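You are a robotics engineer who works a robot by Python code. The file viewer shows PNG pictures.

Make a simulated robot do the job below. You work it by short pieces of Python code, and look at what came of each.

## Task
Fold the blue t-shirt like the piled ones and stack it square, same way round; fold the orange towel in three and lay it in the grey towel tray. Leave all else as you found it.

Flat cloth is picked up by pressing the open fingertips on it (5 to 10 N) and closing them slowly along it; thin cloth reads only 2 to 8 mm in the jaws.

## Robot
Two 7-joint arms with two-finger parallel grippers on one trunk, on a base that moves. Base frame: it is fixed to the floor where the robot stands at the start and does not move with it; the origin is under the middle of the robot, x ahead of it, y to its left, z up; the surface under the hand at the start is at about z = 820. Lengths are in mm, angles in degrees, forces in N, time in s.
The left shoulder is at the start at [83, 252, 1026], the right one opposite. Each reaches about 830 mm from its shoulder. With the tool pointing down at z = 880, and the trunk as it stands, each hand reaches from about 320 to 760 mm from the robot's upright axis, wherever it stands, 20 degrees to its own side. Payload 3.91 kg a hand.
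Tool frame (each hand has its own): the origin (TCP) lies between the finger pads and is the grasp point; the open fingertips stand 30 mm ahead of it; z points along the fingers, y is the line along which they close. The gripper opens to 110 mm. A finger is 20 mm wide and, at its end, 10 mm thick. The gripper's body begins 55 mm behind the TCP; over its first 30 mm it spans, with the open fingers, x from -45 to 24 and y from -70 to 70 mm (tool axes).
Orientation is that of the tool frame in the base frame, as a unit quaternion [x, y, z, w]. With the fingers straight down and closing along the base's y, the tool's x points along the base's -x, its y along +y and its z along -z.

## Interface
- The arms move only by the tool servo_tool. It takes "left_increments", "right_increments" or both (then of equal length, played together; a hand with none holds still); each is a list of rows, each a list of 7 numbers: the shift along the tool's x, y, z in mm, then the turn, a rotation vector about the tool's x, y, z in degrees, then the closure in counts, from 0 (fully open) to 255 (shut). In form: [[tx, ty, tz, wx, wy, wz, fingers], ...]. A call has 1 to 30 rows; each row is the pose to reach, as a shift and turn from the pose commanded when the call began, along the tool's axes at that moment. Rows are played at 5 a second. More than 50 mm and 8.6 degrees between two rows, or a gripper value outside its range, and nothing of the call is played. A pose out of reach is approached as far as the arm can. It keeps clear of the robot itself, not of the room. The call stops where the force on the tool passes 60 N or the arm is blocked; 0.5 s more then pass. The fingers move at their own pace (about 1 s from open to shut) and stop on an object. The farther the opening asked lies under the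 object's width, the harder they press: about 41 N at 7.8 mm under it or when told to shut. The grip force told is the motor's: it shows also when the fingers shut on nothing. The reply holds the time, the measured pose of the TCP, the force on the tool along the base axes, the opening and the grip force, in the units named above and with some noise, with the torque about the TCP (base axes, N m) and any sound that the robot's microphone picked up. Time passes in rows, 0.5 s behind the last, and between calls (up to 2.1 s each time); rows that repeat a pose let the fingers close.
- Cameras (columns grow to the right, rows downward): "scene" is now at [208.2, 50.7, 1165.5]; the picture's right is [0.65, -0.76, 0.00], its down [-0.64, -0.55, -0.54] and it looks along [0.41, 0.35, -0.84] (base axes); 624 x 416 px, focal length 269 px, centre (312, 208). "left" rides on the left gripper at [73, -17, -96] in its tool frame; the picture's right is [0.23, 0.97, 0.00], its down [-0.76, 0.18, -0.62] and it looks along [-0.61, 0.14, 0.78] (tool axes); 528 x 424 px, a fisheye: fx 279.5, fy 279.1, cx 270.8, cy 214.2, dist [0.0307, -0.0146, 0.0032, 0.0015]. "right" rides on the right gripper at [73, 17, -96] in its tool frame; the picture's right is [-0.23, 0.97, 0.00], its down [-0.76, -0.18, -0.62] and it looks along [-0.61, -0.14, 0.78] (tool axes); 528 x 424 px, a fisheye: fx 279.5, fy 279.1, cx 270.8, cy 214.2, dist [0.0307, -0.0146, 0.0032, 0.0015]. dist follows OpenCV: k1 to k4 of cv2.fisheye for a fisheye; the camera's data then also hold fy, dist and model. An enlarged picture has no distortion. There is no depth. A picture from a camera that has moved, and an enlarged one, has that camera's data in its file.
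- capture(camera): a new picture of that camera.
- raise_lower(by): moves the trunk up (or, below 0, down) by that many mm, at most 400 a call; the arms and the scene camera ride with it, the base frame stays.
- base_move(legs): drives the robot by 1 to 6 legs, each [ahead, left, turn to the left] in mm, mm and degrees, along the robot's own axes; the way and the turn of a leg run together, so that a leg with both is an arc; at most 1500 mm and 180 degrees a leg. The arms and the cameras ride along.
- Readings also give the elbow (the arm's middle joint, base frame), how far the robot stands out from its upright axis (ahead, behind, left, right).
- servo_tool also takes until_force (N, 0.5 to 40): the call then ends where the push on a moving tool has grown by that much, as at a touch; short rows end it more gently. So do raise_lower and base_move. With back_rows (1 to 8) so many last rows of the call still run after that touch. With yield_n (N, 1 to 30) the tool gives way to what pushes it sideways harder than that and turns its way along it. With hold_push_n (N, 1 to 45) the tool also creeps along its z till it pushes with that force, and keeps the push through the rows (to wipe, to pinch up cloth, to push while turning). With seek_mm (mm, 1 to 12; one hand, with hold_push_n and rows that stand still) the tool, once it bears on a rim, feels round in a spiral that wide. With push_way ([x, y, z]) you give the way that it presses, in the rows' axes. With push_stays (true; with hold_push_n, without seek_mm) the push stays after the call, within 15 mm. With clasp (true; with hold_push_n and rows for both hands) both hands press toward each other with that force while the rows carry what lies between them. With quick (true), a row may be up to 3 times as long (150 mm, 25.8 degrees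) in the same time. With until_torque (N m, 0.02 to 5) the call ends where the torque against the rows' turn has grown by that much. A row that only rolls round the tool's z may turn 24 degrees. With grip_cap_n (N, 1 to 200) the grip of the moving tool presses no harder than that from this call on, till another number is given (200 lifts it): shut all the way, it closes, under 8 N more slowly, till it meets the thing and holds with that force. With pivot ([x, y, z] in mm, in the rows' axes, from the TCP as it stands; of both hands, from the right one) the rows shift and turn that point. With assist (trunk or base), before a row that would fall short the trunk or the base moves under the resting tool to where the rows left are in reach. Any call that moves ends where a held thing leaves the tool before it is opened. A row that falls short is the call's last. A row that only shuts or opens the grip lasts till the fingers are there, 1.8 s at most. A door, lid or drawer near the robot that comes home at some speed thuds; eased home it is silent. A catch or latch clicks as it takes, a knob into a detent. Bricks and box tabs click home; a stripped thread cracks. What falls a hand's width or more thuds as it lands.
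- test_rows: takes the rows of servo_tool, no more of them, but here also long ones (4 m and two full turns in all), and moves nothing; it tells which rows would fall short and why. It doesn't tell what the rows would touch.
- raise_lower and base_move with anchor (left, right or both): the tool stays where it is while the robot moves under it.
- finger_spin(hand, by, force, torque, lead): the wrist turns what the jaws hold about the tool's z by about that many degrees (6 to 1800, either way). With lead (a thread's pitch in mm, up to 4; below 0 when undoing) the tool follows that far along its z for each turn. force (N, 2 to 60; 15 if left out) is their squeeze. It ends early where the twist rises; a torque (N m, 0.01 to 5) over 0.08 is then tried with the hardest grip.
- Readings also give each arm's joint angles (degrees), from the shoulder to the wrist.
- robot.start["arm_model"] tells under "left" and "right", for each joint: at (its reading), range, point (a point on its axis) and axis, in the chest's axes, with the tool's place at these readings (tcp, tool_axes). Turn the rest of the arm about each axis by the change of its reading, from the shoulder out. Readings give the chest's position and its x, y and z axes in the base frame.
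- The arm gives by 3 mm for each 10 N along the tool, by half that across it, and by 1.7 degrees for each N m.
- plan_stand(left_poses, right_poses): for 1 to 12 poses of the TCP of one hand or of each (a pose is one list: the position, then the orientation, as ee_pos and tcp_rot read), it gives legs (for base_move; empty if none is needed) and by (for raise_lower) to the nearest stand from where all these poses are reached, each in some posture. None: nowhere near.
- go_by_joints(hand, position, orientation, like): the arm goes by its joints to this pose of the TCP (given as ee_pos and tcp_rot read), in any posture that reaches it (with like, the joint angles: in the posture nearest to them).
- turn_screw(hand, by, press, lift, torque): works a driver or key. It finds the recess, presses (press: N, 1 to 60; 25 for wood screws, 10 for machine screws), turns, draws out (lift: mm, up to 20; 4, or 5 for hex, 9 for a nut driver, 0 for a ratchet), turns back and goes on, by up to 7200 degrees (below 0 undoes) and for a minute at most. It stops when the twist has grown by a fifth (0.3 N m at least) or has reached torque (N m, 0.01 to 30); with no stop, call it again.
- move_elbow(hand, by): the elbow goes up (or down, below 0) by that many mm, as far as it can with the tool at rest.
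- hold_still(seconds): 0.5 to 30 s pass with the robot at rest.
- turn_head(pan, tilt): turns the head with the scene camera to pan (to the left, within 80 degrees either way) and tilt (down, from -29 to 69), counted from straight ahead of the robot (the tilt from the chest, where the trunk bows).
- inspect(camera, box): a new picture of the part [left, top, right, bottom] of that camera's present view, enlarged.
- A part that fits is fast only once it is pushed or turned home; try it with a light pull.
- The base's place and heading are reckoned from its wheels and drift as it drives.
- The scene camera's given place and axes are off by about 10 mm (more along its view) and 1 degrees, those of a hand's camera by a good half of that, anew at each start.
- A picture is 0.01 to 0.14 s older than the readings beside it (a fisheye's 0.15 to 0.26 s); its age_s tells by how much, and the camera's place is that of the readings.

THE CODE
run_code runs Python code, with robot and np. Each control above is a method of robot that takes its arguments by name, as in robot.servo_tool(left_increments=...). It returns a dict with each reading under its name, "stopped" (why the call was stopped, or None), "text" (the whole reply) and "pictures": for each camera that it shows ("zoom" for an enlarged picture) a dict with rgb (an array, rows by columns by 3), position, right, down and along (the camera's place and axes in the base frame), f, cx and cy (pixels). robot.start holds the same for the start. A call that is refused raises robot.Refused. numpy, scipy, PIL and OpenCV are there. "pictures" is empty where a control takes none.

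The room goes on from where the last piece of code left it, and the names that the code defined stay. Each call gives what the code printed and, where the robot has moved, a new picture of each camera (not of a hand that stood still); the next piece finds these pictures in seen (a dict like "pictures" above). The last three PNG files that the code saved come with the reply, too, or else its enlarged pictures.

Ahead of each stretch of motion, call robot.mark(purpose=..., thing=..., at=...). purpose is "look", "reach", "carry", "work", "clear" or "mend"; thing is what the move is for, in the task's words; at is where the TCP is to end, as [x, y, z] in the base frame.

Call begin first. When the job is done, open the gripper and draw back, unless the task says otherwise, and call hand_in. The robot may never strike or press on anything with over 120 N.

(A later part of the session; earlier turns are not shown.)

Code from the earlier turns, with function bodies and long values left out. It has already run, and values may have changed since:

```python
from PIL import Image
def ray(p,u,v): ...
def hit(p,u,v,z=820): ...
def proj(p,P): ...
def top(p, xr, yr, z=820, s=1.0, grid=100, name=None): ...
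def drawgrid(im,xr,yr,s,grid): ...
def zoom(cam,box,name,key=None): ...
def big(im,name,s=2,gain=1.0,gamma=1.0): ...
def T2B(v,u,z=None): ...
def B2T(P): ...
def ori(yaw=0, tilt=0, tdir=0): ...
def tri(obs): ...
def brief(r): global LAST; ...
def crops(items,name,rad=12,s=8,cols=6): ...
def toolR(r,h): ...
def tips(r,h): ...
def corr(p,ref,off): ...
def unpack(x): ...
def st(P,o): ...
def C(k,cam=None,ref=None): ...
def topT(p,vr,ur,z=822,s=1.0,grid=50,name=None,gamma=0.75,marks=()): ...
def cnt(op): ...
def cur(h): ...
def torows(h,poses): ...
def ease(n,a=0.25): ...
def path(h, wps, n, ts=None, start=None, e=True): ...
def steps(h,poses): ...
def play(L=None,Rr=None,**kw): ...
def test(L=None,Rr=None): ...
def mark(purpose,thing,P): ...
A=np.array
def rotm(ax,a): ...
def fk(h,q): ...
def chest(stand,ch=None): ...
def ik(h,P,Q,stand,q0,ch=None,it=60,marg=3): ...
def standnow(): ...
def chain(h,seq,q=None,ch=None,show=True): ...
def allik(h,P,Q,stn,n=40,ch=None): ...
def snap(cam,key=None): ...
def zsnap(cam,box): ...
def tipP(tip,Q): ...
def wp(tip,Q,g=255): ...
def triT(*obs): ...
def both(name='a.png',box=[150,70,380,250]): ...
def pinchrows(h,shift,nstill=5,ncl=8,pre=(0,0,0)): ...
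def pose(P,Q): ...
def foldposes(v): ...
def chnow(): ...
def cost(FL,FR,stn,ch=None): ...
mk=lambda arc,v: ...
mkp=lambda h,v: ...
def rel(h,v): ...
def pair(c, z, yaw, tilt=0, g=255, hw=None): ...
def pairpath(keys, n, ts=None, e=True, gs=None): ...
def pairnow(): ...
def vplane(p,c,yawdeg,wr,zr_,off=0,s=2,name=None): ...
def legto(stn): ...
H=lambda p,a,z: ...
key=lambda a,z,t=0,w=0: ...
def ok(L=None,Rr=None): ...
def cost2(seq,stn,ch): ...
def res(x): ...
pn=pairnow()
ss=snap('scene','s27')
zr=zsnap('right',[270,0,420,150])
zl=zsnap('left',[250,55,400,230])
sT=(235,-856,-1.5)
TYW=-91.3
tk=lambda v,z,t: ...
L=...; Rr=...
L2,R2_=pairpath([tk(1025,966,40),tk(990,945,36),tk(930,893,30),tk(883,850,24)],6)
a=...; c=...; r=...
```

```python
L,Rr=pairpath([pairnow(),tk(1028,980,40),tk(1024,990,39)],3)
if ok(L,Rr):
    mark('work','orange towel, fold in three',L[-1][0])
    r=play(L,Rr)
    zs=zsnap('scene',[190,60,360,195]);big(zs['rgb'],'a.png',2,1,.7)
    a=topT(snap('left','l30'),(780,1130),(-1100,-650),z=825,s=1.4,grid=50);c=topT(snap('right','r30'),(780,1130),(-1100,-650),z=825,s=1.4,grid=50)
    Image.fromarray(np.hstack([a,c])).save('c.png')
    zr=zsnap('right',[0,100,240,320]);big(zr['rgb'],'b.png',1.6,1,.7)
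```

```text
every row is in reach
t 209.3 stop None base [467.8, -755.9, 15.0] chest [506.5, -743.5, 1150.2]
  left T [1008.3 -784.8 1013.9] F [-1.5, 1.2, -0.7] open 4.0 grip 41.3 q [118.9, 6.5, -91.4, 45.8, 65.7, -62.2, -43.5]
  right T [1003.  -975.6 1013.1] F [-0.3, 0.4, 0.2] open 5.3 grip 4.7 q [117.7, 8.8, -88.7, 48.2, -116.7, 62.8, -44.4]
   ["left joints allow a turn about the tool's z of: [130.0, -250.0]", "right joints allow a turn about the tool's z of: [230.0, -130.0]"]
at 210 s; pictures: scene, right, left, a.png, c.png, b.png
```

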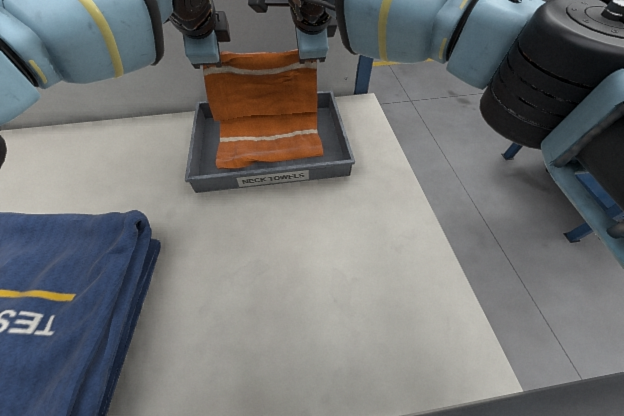

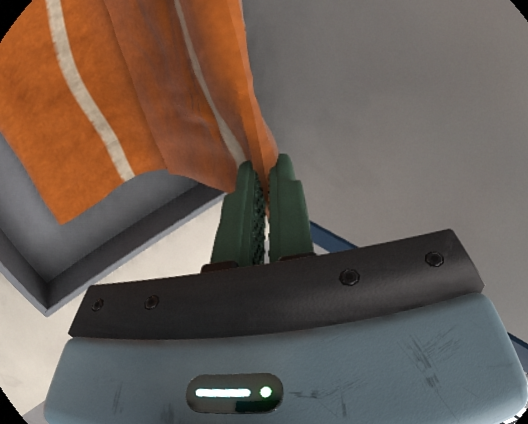

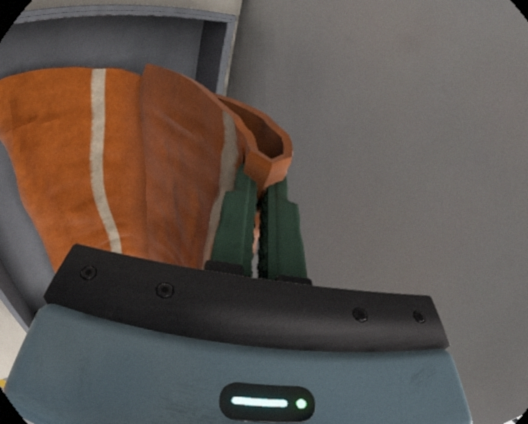

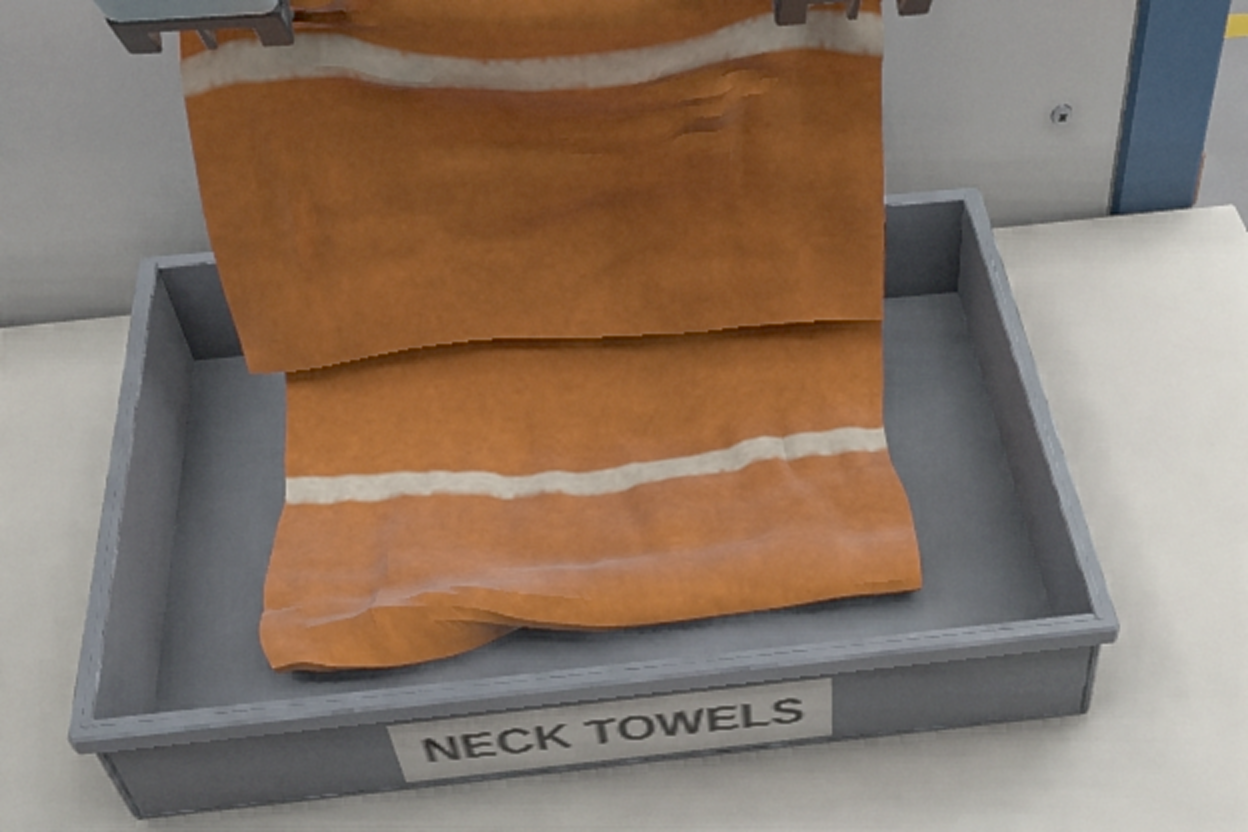

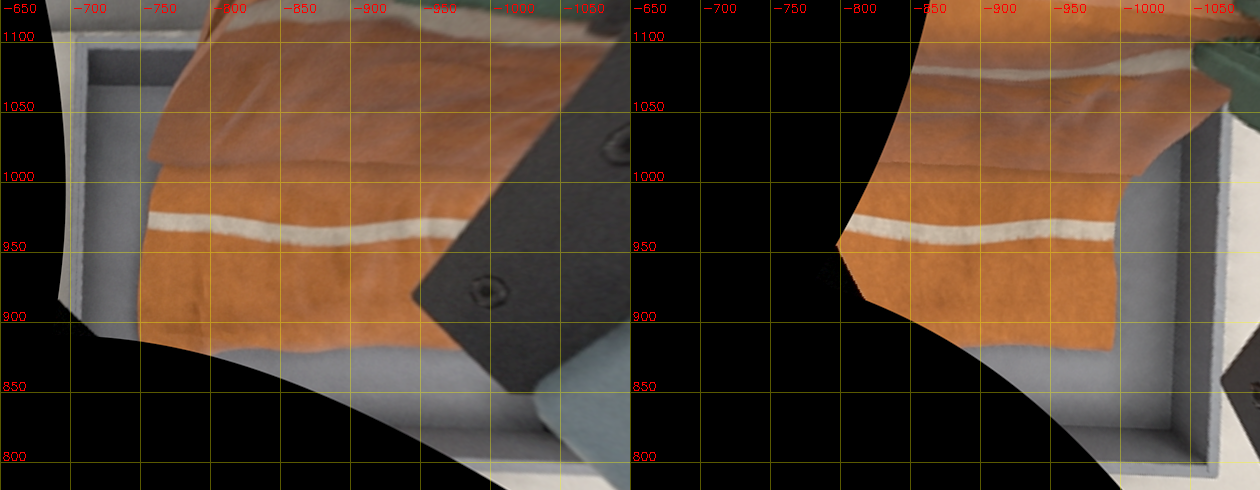

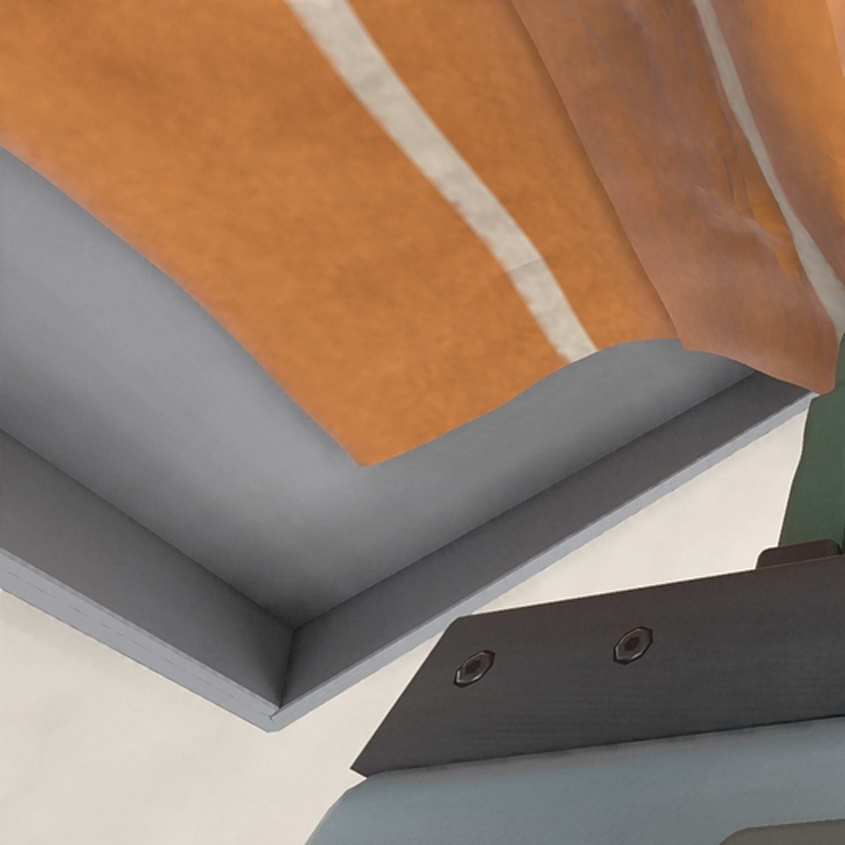

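```python
print(pairnow())
L,Rr=pairpath([pairnow(),tk(1034,991,41),tk(1044,992,42)],3)
if ok(L,Rr):
    mark('work','orange towel, fold in three',L[-1][0])
    r=play(L,Rr)
    zs=zsnap('scene',[190,60,360,195]);big(zs['rgb'],'a.png',2,1,.7)
    a=topT(snap('left','l31'),(780,1130),(-1100,-650),z=825,s=1.4,grid=50);c=topT(snap('right','r31'),(780,1130),(-1100,-650),z=825,s=1.4,grid=50)
    Image.fromarray(np.hstack([a,c])).save('c.png')
```

```text
[np.float64(1024.4905574352554), np.float64(-880.6030917356293), np.float64(990.1410049208821), np.float64(-91.5438067815772), np.float64(38.73973774516251)]
every row is in reach
t 211.2 stop None base [467.9, -755.9, 15.0] chest [506.6, -743.5, 1150.3]
  left T [1025.4 -785.5 1013.7] F [-1.0, 1.5, -0.3] open 4.0 grip 41.2 q [118.1, 4.3, -91.3, 40.8, 63.8, -58.0, -45.3]
  right T [1021.7 -976.6 1014.1] F [-0.7, 0.5, 0.1] open 5.3 grip 4.6 q [117.2, 6.3, -88.8, 42.3, -117.9, 58.4, -46.8]
   ["left joints allow a turn about the tool's z of: [130.0, -230.0]", "right joints allow a turn about the tool's z of: [230.0, -130.0]"]
at 212 s; pictures: scene, right, left, a.png, c.png
```

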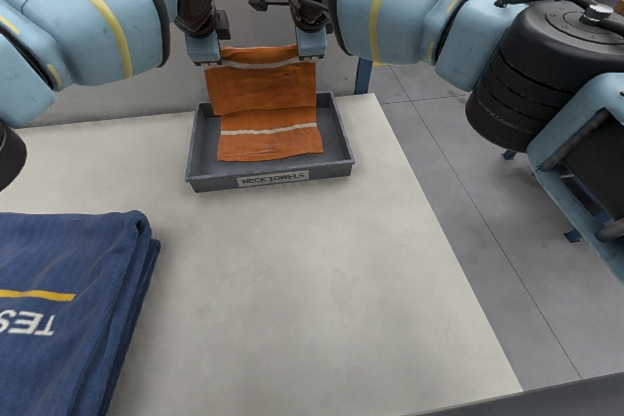

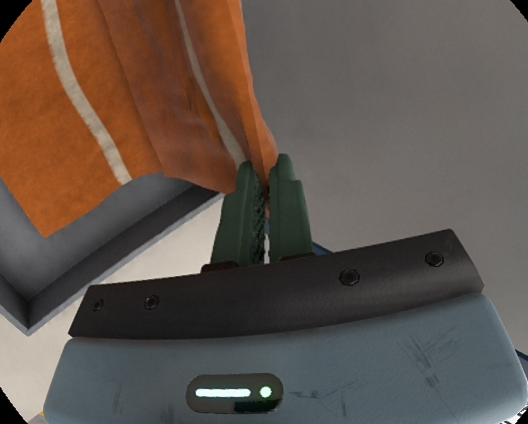

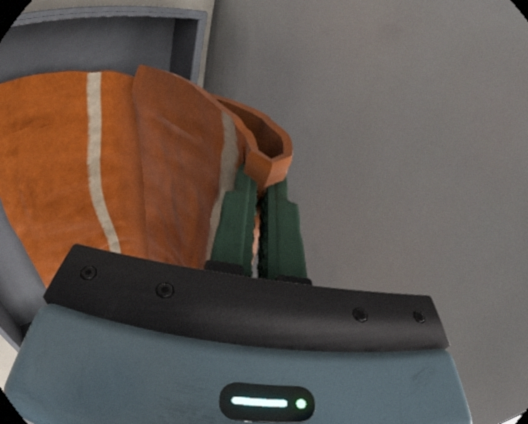

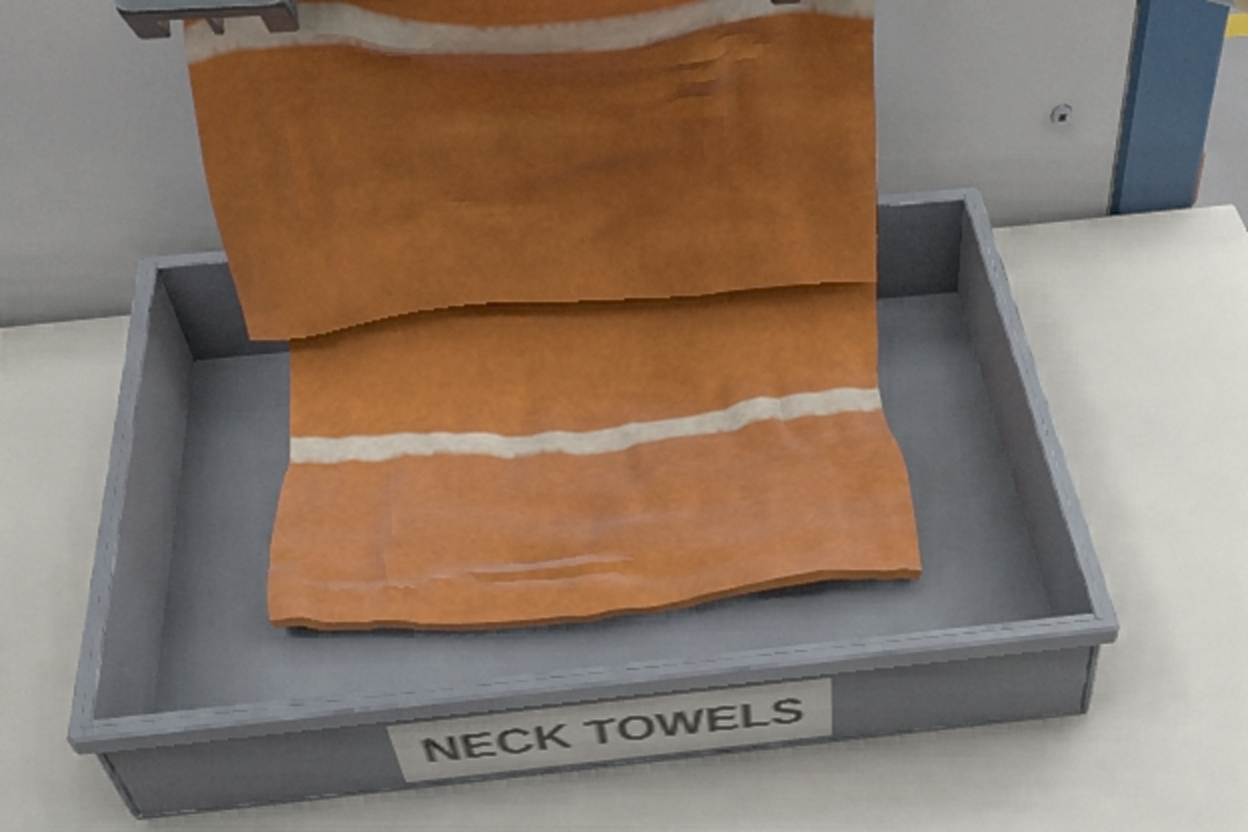

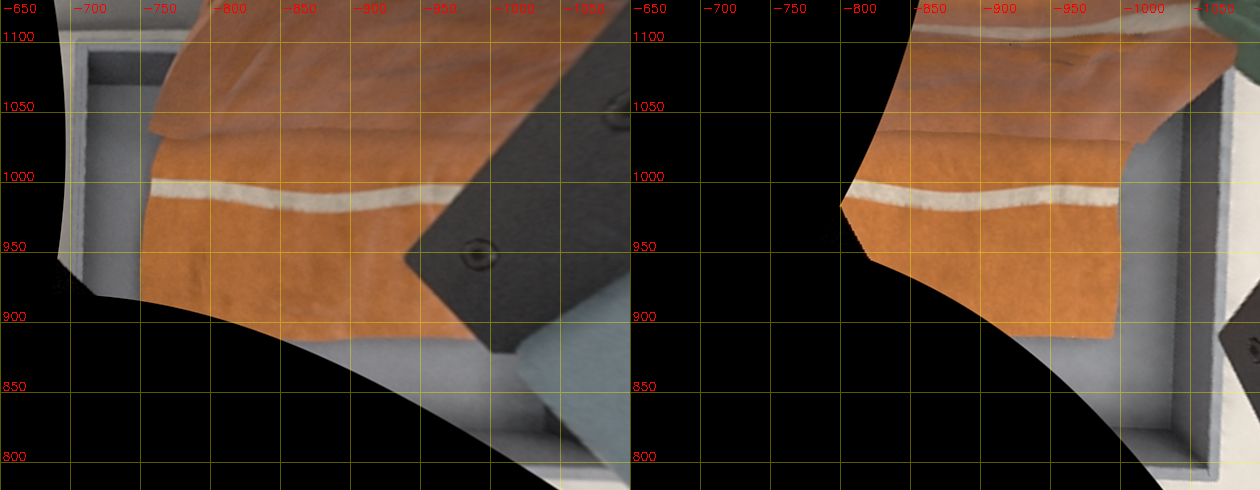

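```python
print(pairnow())
L,Rr=pairpath([pairnow(),tk(1026,980,40),tk(1000,956,37),tk(950,906,32),tk(908,866,27),tk(891,848,24)],16)
print(steps('left',L),steps('right',Rr))
if ok(L,Rr):
    mark('work','orange towel, fold in three',L[-1][0])
    r=play(L,Rr)
    zs=zsnap('scene',[175,70,365,200]);big(zs['rgb'],'a.png',2,1,.7)
    a=topT(snap('left','l32'),(780,1130),(-1100,-650),z=832,s=1.4,grid=50);c=topT(snap('right','r32'),(780,1130),(-1100,-650),z=832,s=1.4,grid=50)
    Image.fromarray(np.hstack([a,c])).save('c.png')
    both('b.png',[180,0,500,260])
```

```text
[np.float64(1043.670019455615), np.float64(-881.510317013518), np.float64(991.6627697625613), np.float64(-91.09378829175378), np.float64(42.124491555943315)]
[14.3  1.6] [14.3  1.6]
every row is in reach
t 216.3 stop None base [467.9, -756.0, 15.0] chest [506.6, -743.5, 1150.2]
  left T [ 881.2 -782.5  875.2] F [0.0, 1.1, -0.3] open 3.8 grip 40.4 q [110.6, 18.7, -97.4, 76.8, 64.5, -68.7, -24.8]
  right T [ 876.4 -972.2  875.1] F [0.0, 0.9, -0.1] open 5.3 grip 4.9 q [108.9, 21.0, -94.5, 78.1, -116.8, 69.4, -26.5]
   ["left joints allow a turn about the tool's z of: [150.0, -250.0]", "right joints allow a turn about the tool's z of: [230.0, -150.0]"]
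at 216 s; pictures: scene, right, left, a.png, c.png, b.png
```

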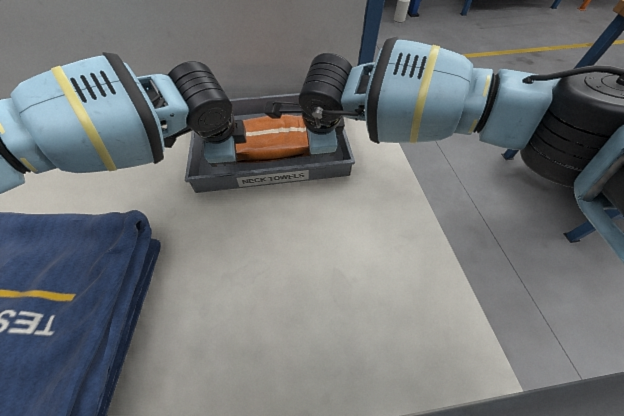

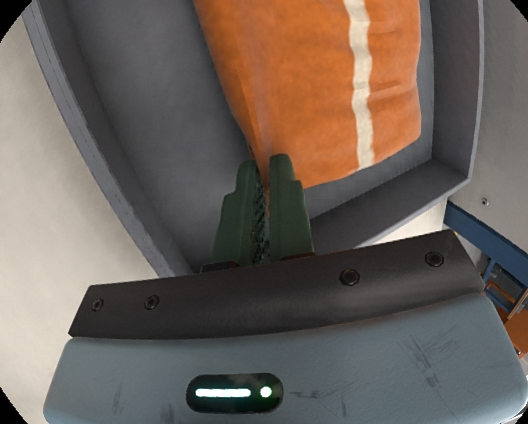

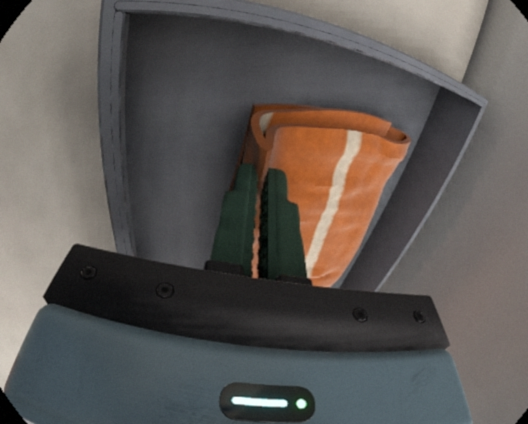

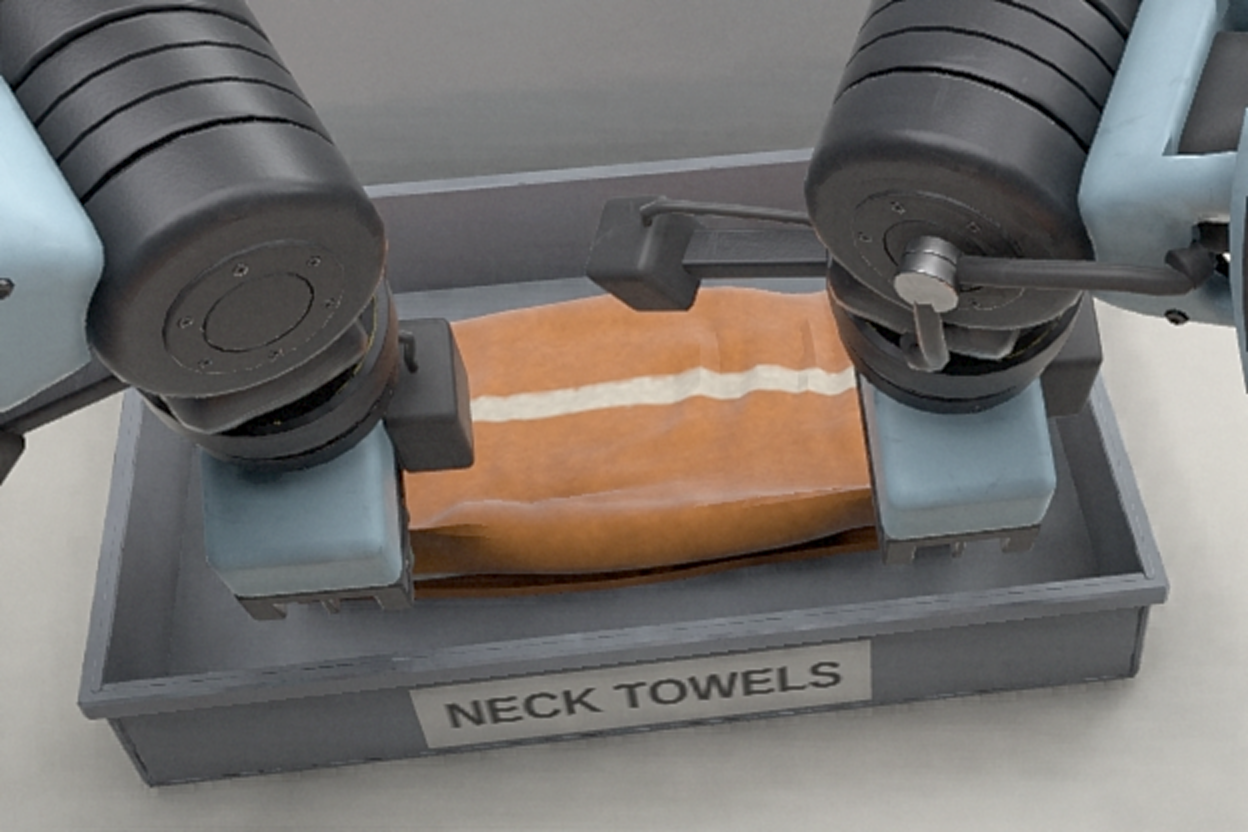

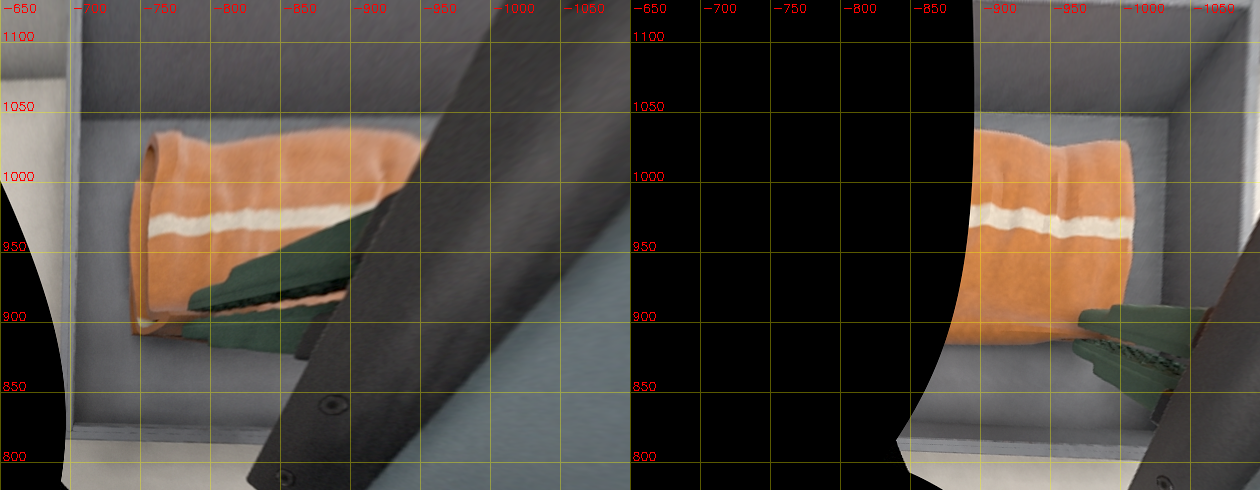

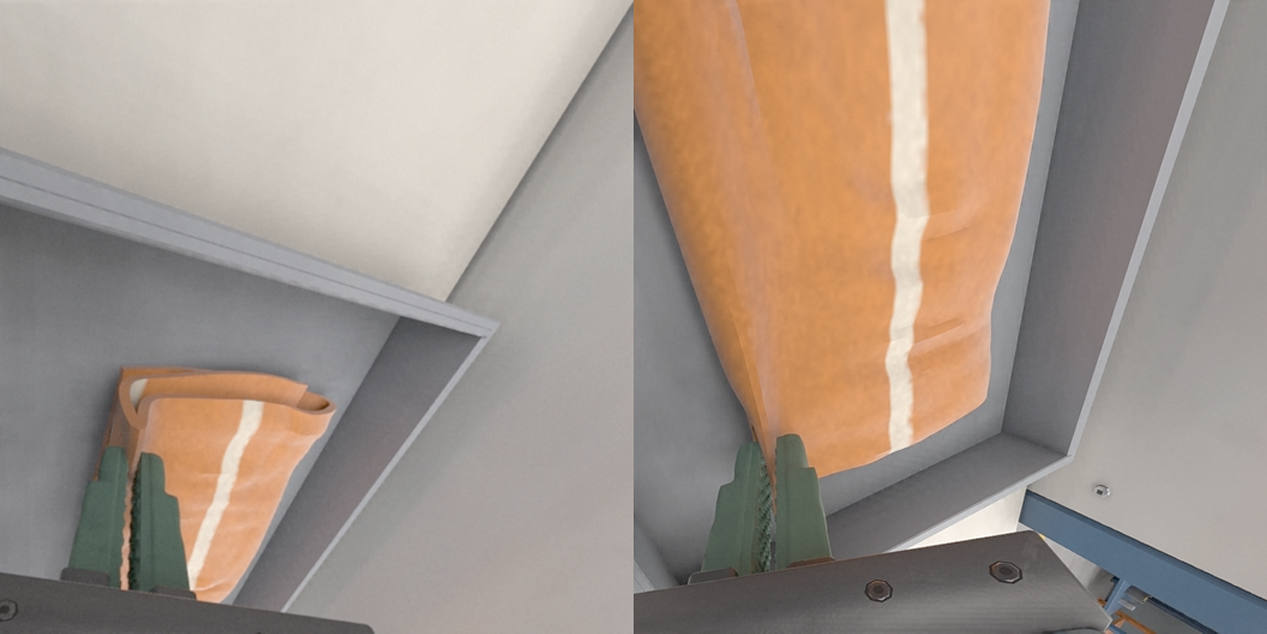

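```python
g=cnt(36)
L,Rr=pairpath([pairnow(),tk(890,845,24),tk(888,848,24),tk(876,890,22),tk(830,970,18),tk(745,1020,12)],17,ts=[0,.12,.3,.5,.75,1],e=False,gs=[255,cnt(14),g,g,cnt(70),0])
print(steps('left',L),steps('right',Rr))
if ok(L,Rr):
    mark('clear','orange towel',L[-1][0])
    r=play(L,Rr)
    zs=zsnap('scene',[175,70,365,200]);big(zs['rgb'],'a.png',2,1,.7)
    a=topT(snap('left','l33'),(780,1130),(-1100,-650),z=835,s=1.4,grid=50);c=topT(zs,(780,1130),(-1100,-650),z=835,s=1.4,grid=50)
    Image.fromarray(np.hstack([a,c])).save('c.png')
```

```text
[24.8  1.6] [24.8  1.6]
every row is in reach
t 220.9 stop None base [467.9, -756.0, 15.0] chest [506.4, -743.6, 1150.8]
  left T [ 741.3 -777.4 1049.9] F [-0.4, 1.1, -0.1] open 110.0 grip 0.0 q [126.3, 27.6, -86.2, 103.3, 89.1, -93.2, -14.3]
  right T [ 735.8 -968.6 1049.7] F [0.0, 0.3, -0.1] open 110.0 grip 0.0 q [124.6, 29.3, -84.1, 104.4, -92.0, 94.9, -15.7]
   ["left joints allow a turn about the tool's z of: [150.0, -180.0]", "right joints allow a turn about the tool's z of: [190.0, -150.0]"]
at 221 s; pictures: scene, right, left, a.png, c.png
```

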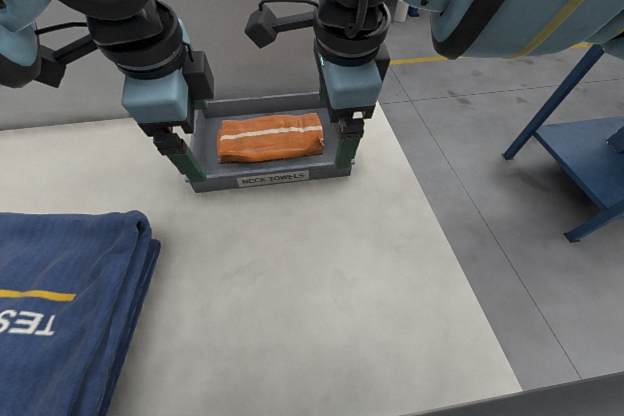

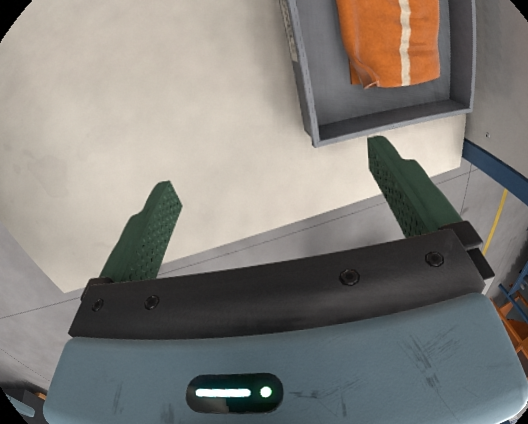

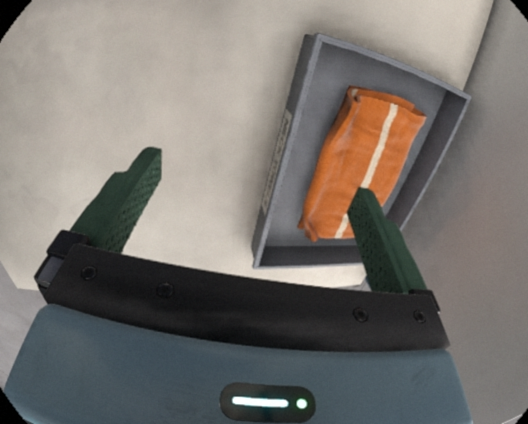

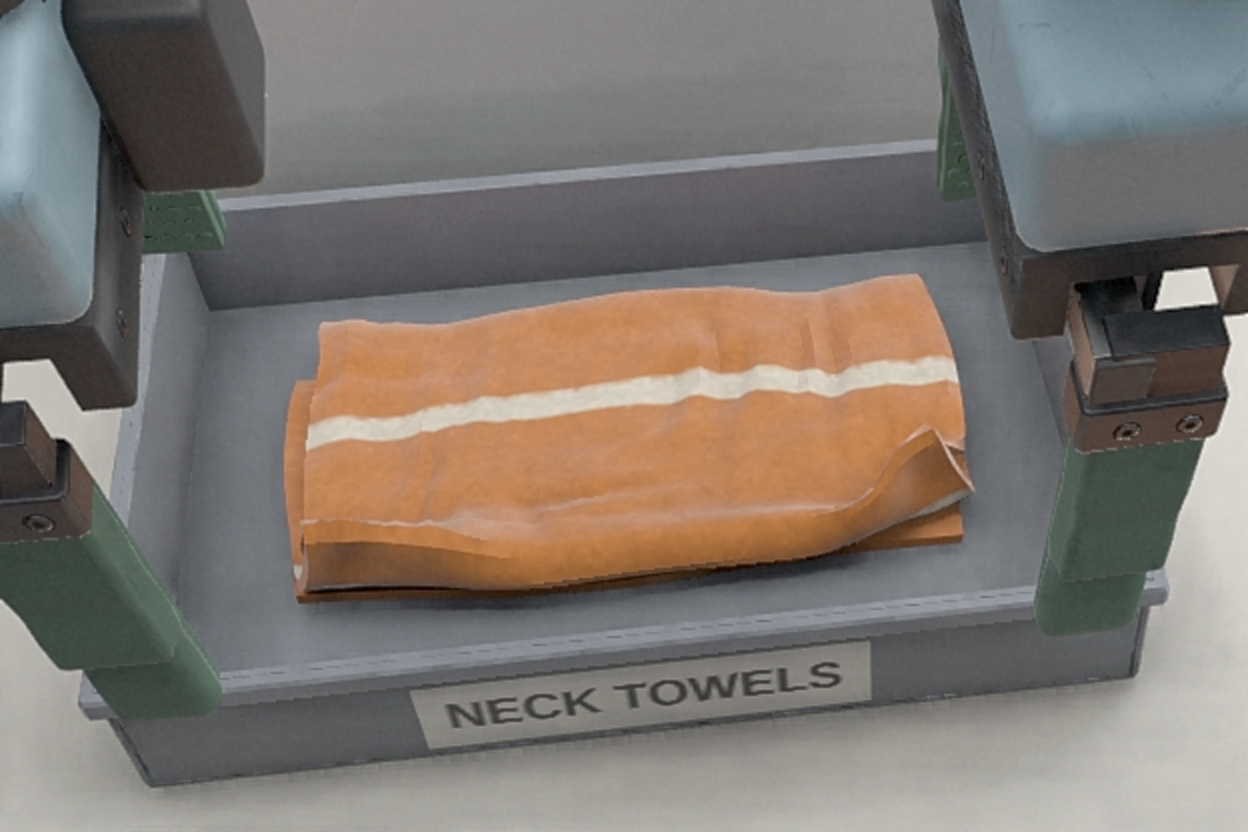

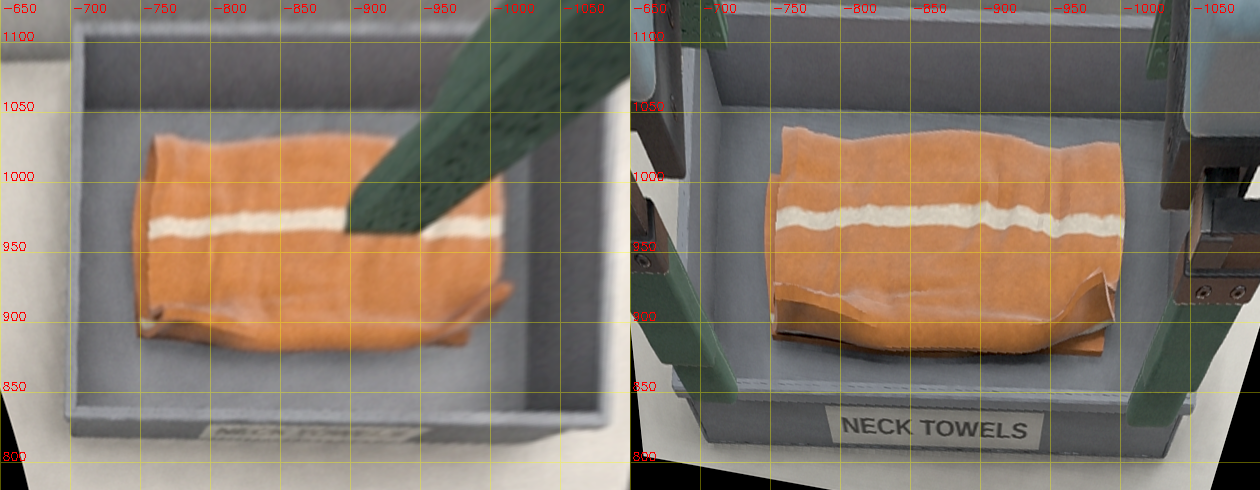

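```python
zr=zsnap('right',[325,20,455,120]);zl=zsnap('left',[320,65,440,165])
big(np.hstack([zl['rgb'],zr['rgb']]),'a.png',1.2,1,.7)
z2=zsnap('scene',[0,190,200,410]);big(z2['rgb'],'b.png',1.6,1,.6)
print(zl['rgb'].shape,zr['rgb'].shape)
sl=C('l33')
d=ray(zs,932/2,428/2);o=zs['position']
for z in (845,850,855,860,865,870): print(z,B2T(hit(zs,932/2,428/2,z)),proj(zr,hit(zs,932/2,428/2,z))*1.2+[zl['rgb'].shape[1]*1.2,0],proj(zl,hit(zs,303/2,522/2,z))*1.2)
```

```text
(528, 528, 3) (528, 528, 3)
845 [ 925.4 -984.7  845. ] [858.8 417.9] [226.2 286.1]
850 [ 919.8 -983.5  850. ] [852.1 421.1] [216.5 293.8]
855 [ 914.3 -982.3  855. ] [845.2 424.5] [206.5 301.8]
860 [ 908.7 -981.1  860. ] [838.1 427.9] [196.2 310. ]
865 [ 903.2 -979.9  865. ] [830.7 431.5] [185.6 318.5]
870 [ 897.7 -978.7  870. ] [823.1 435.2] [174.7 327.2]
at 221 s; pictures: a.png, b.png
```

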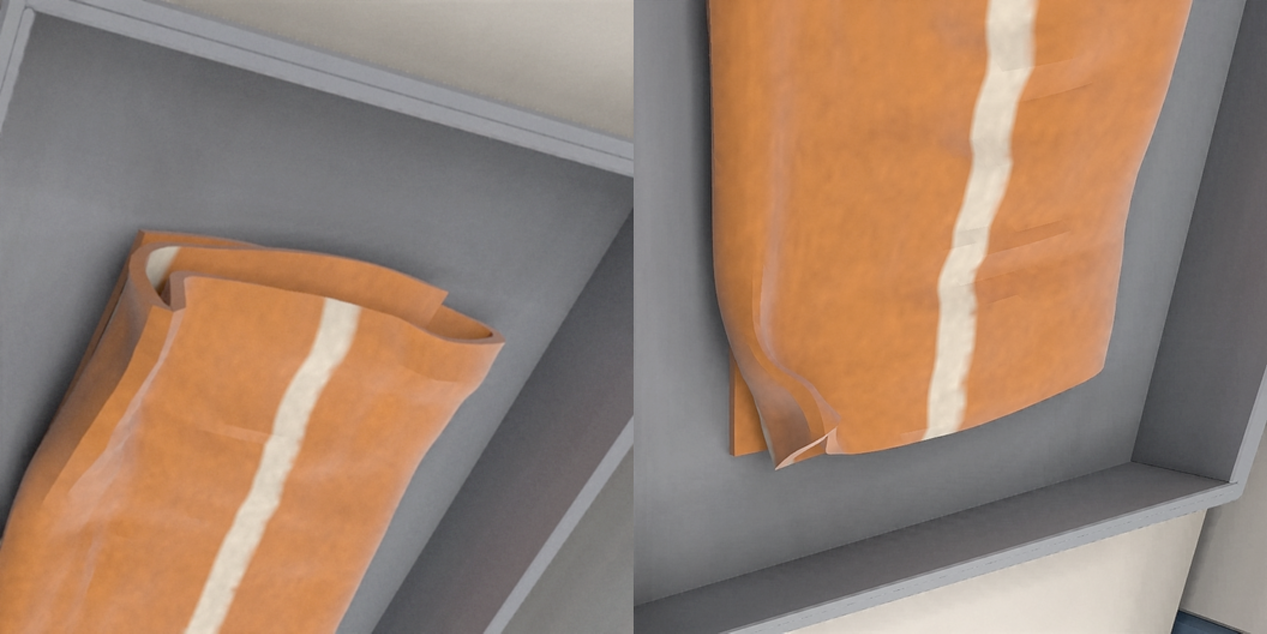

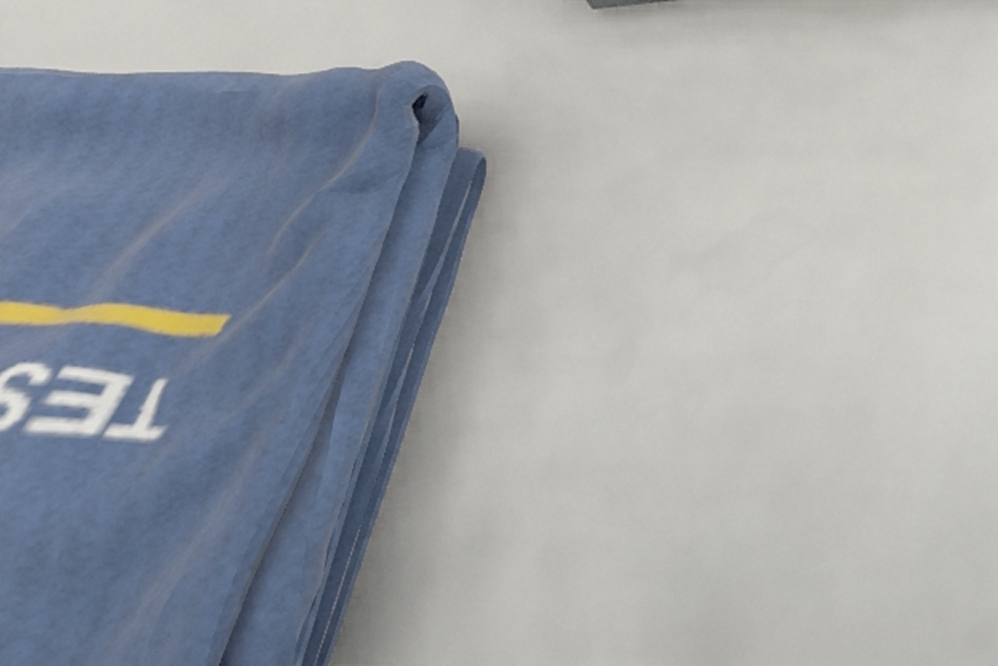

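```python
HW=102
gs=cnt(6);tk2=lambda v,z,t:(v,-870,z,TYW,t)
L,Rr=pairpath([pairnow(),tk2(860,940,20),tk2(925,880,22),tk2(928,850,22),tk2(905,843,22),tk2(882,839,22),tk2(876,885,21),tk2(830,970,18),tk2(745,1020,12)],30,
   ts=[0,.16,.3,.4,.5,.6,.7,.85,1],e=False,gs=[0,cnt(30),gs,gs,gs,gs,gs,cnt(50),0])
print(steps('left',L),steps('right',Rr))
if ok(L,Rr):
    mark('mend','orange towel, raised corners',tipP([882,-768,839],ori(TYW,22)))
    r=play(L,Rr)
    zs=zsnap('scene',[175,70,365,200]);big(zs['rgb'],'a.png',2,1,.7)
    zr=zsnap('right',[315,10,455,120]);zl=zsnap('left',[310,65,440,175])
    big(np.hstack([zl['rgb'],zr['rgb']]),'b.png',1.2,1,.7)
    a=topT(snap('left','l34'),(780,1130),(-1100,-650),z=835,s=1.4,grid=50);c=topT(zs,(780,1130),(-1100,-650),z=835,s=1.4,grid=50)
    Image.fromarray(np.hstack([a,c])).save('c.png')
```

```text
[33.   2.2] [32.5  2.4]
every row is in reach
t 227.5 stop None base [467.9, -755.9, 15.0] chest [506.9, -743.5, 1150.5]
  left T [ 740.9 -767.5 1048.7] F [-0.2, 0.5, -0.3] open 109.6 grip 0.0 q [126.7, 29.3, -86.7, 104.7, 89.1, -92.7, -14.3]
  right T [ 737.1 -972.4 1049.1] F [0.3, 0.2, -0.2] open 109.8 grip 0.1 q [124.7, 29.9, -84.2, 104.8, -92.3, 94.7, -15.5]
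   ["left joints allow a turn about the tool's z of: [150.0, -180.0]", "right joints allow a turn about the tool's z of: [190.0, -150.0]"]
at 228 s; pictures: scene, right, left, a.png, b.png, c.png
```

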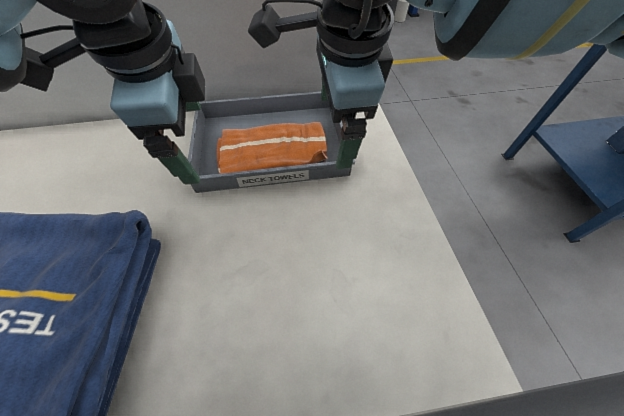

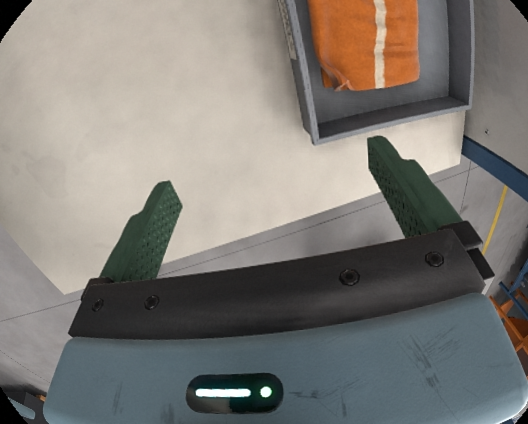

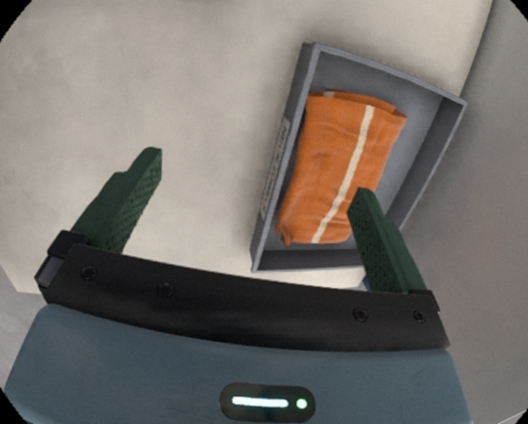

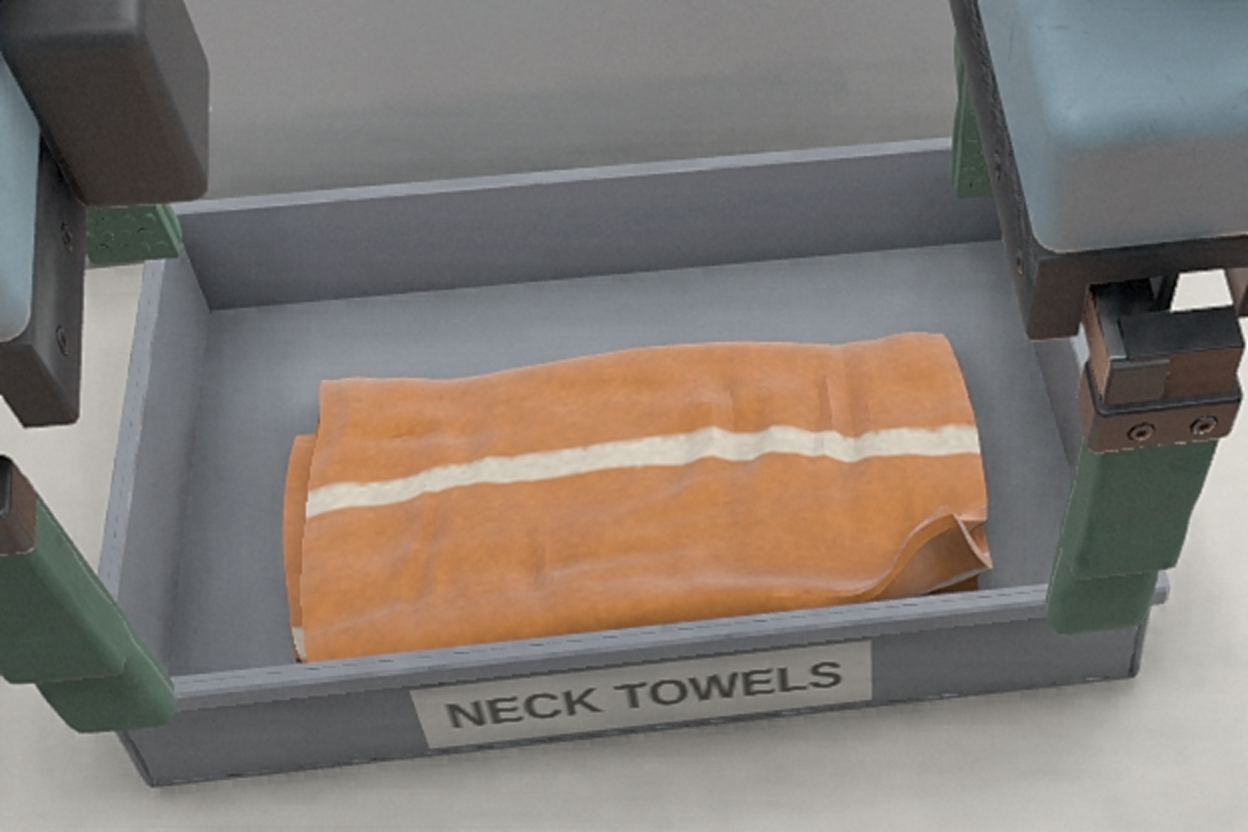

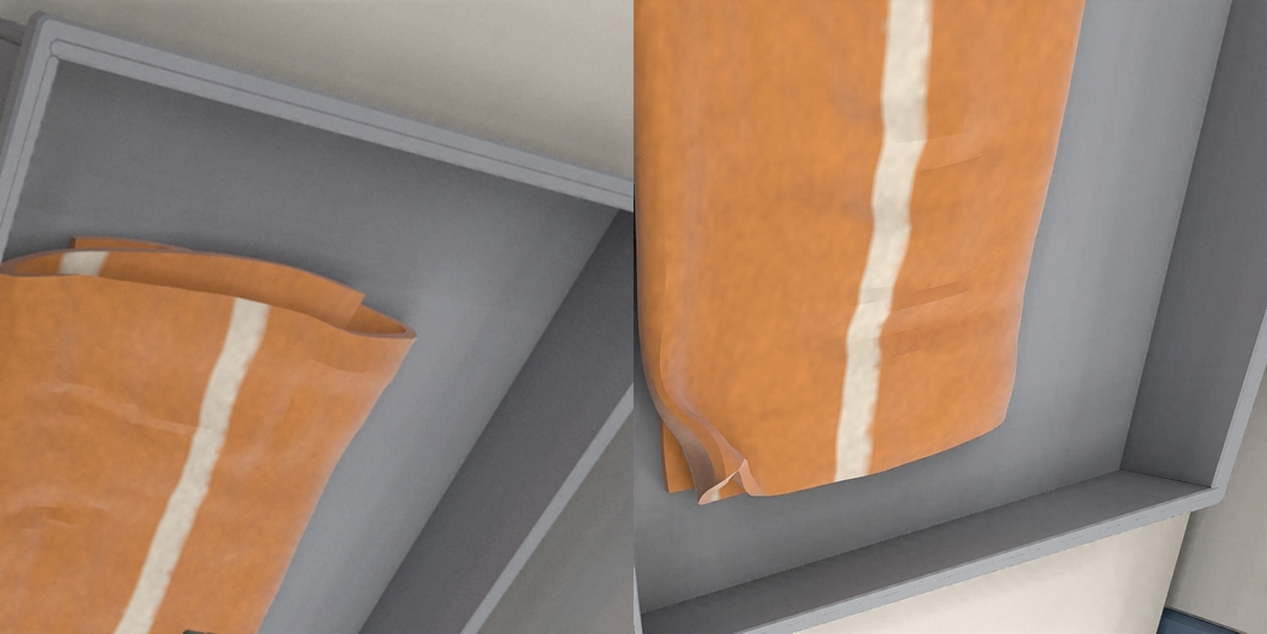

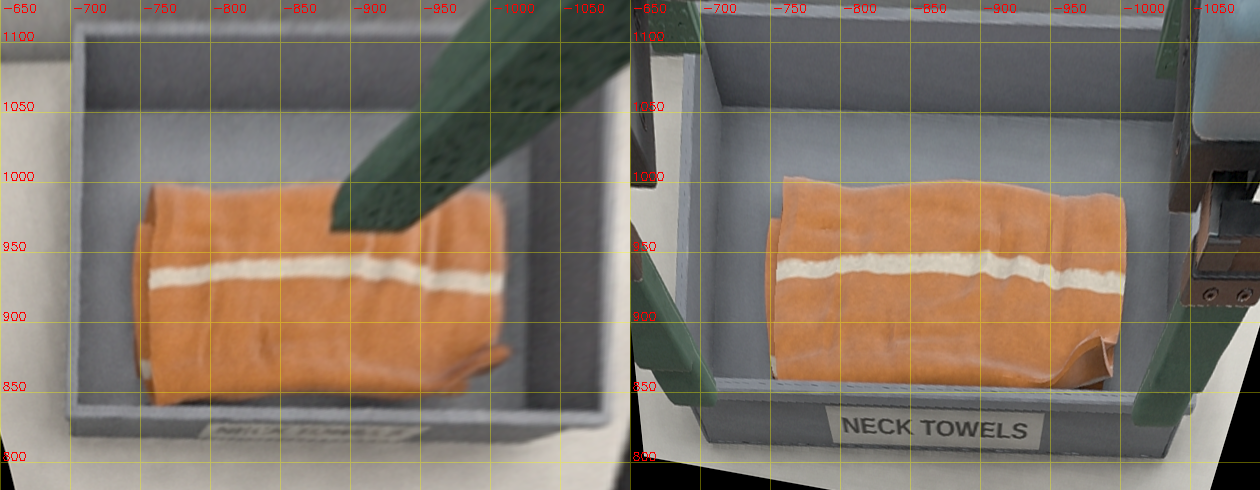

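```python
from PIL import Image
r=robot.capture(camera="scene")
p=r["pictures"]["scene"]
Image.fromarray(p["rgb"]).resize((1248,832),Image.LANCZOS).save("final_scene.png")
for c in ("left","right"):
    q=robot.capture(camera=c)["pictures"][c]
    Image.fromarray(q["rgb"]).resize((1056,848),Image.LANCZOS).save(f"final_{c}.png")
print(r["text"])
```

```text
taken
at 228 s; pictures: final_scene.png, final_left.png, final_right.png
```

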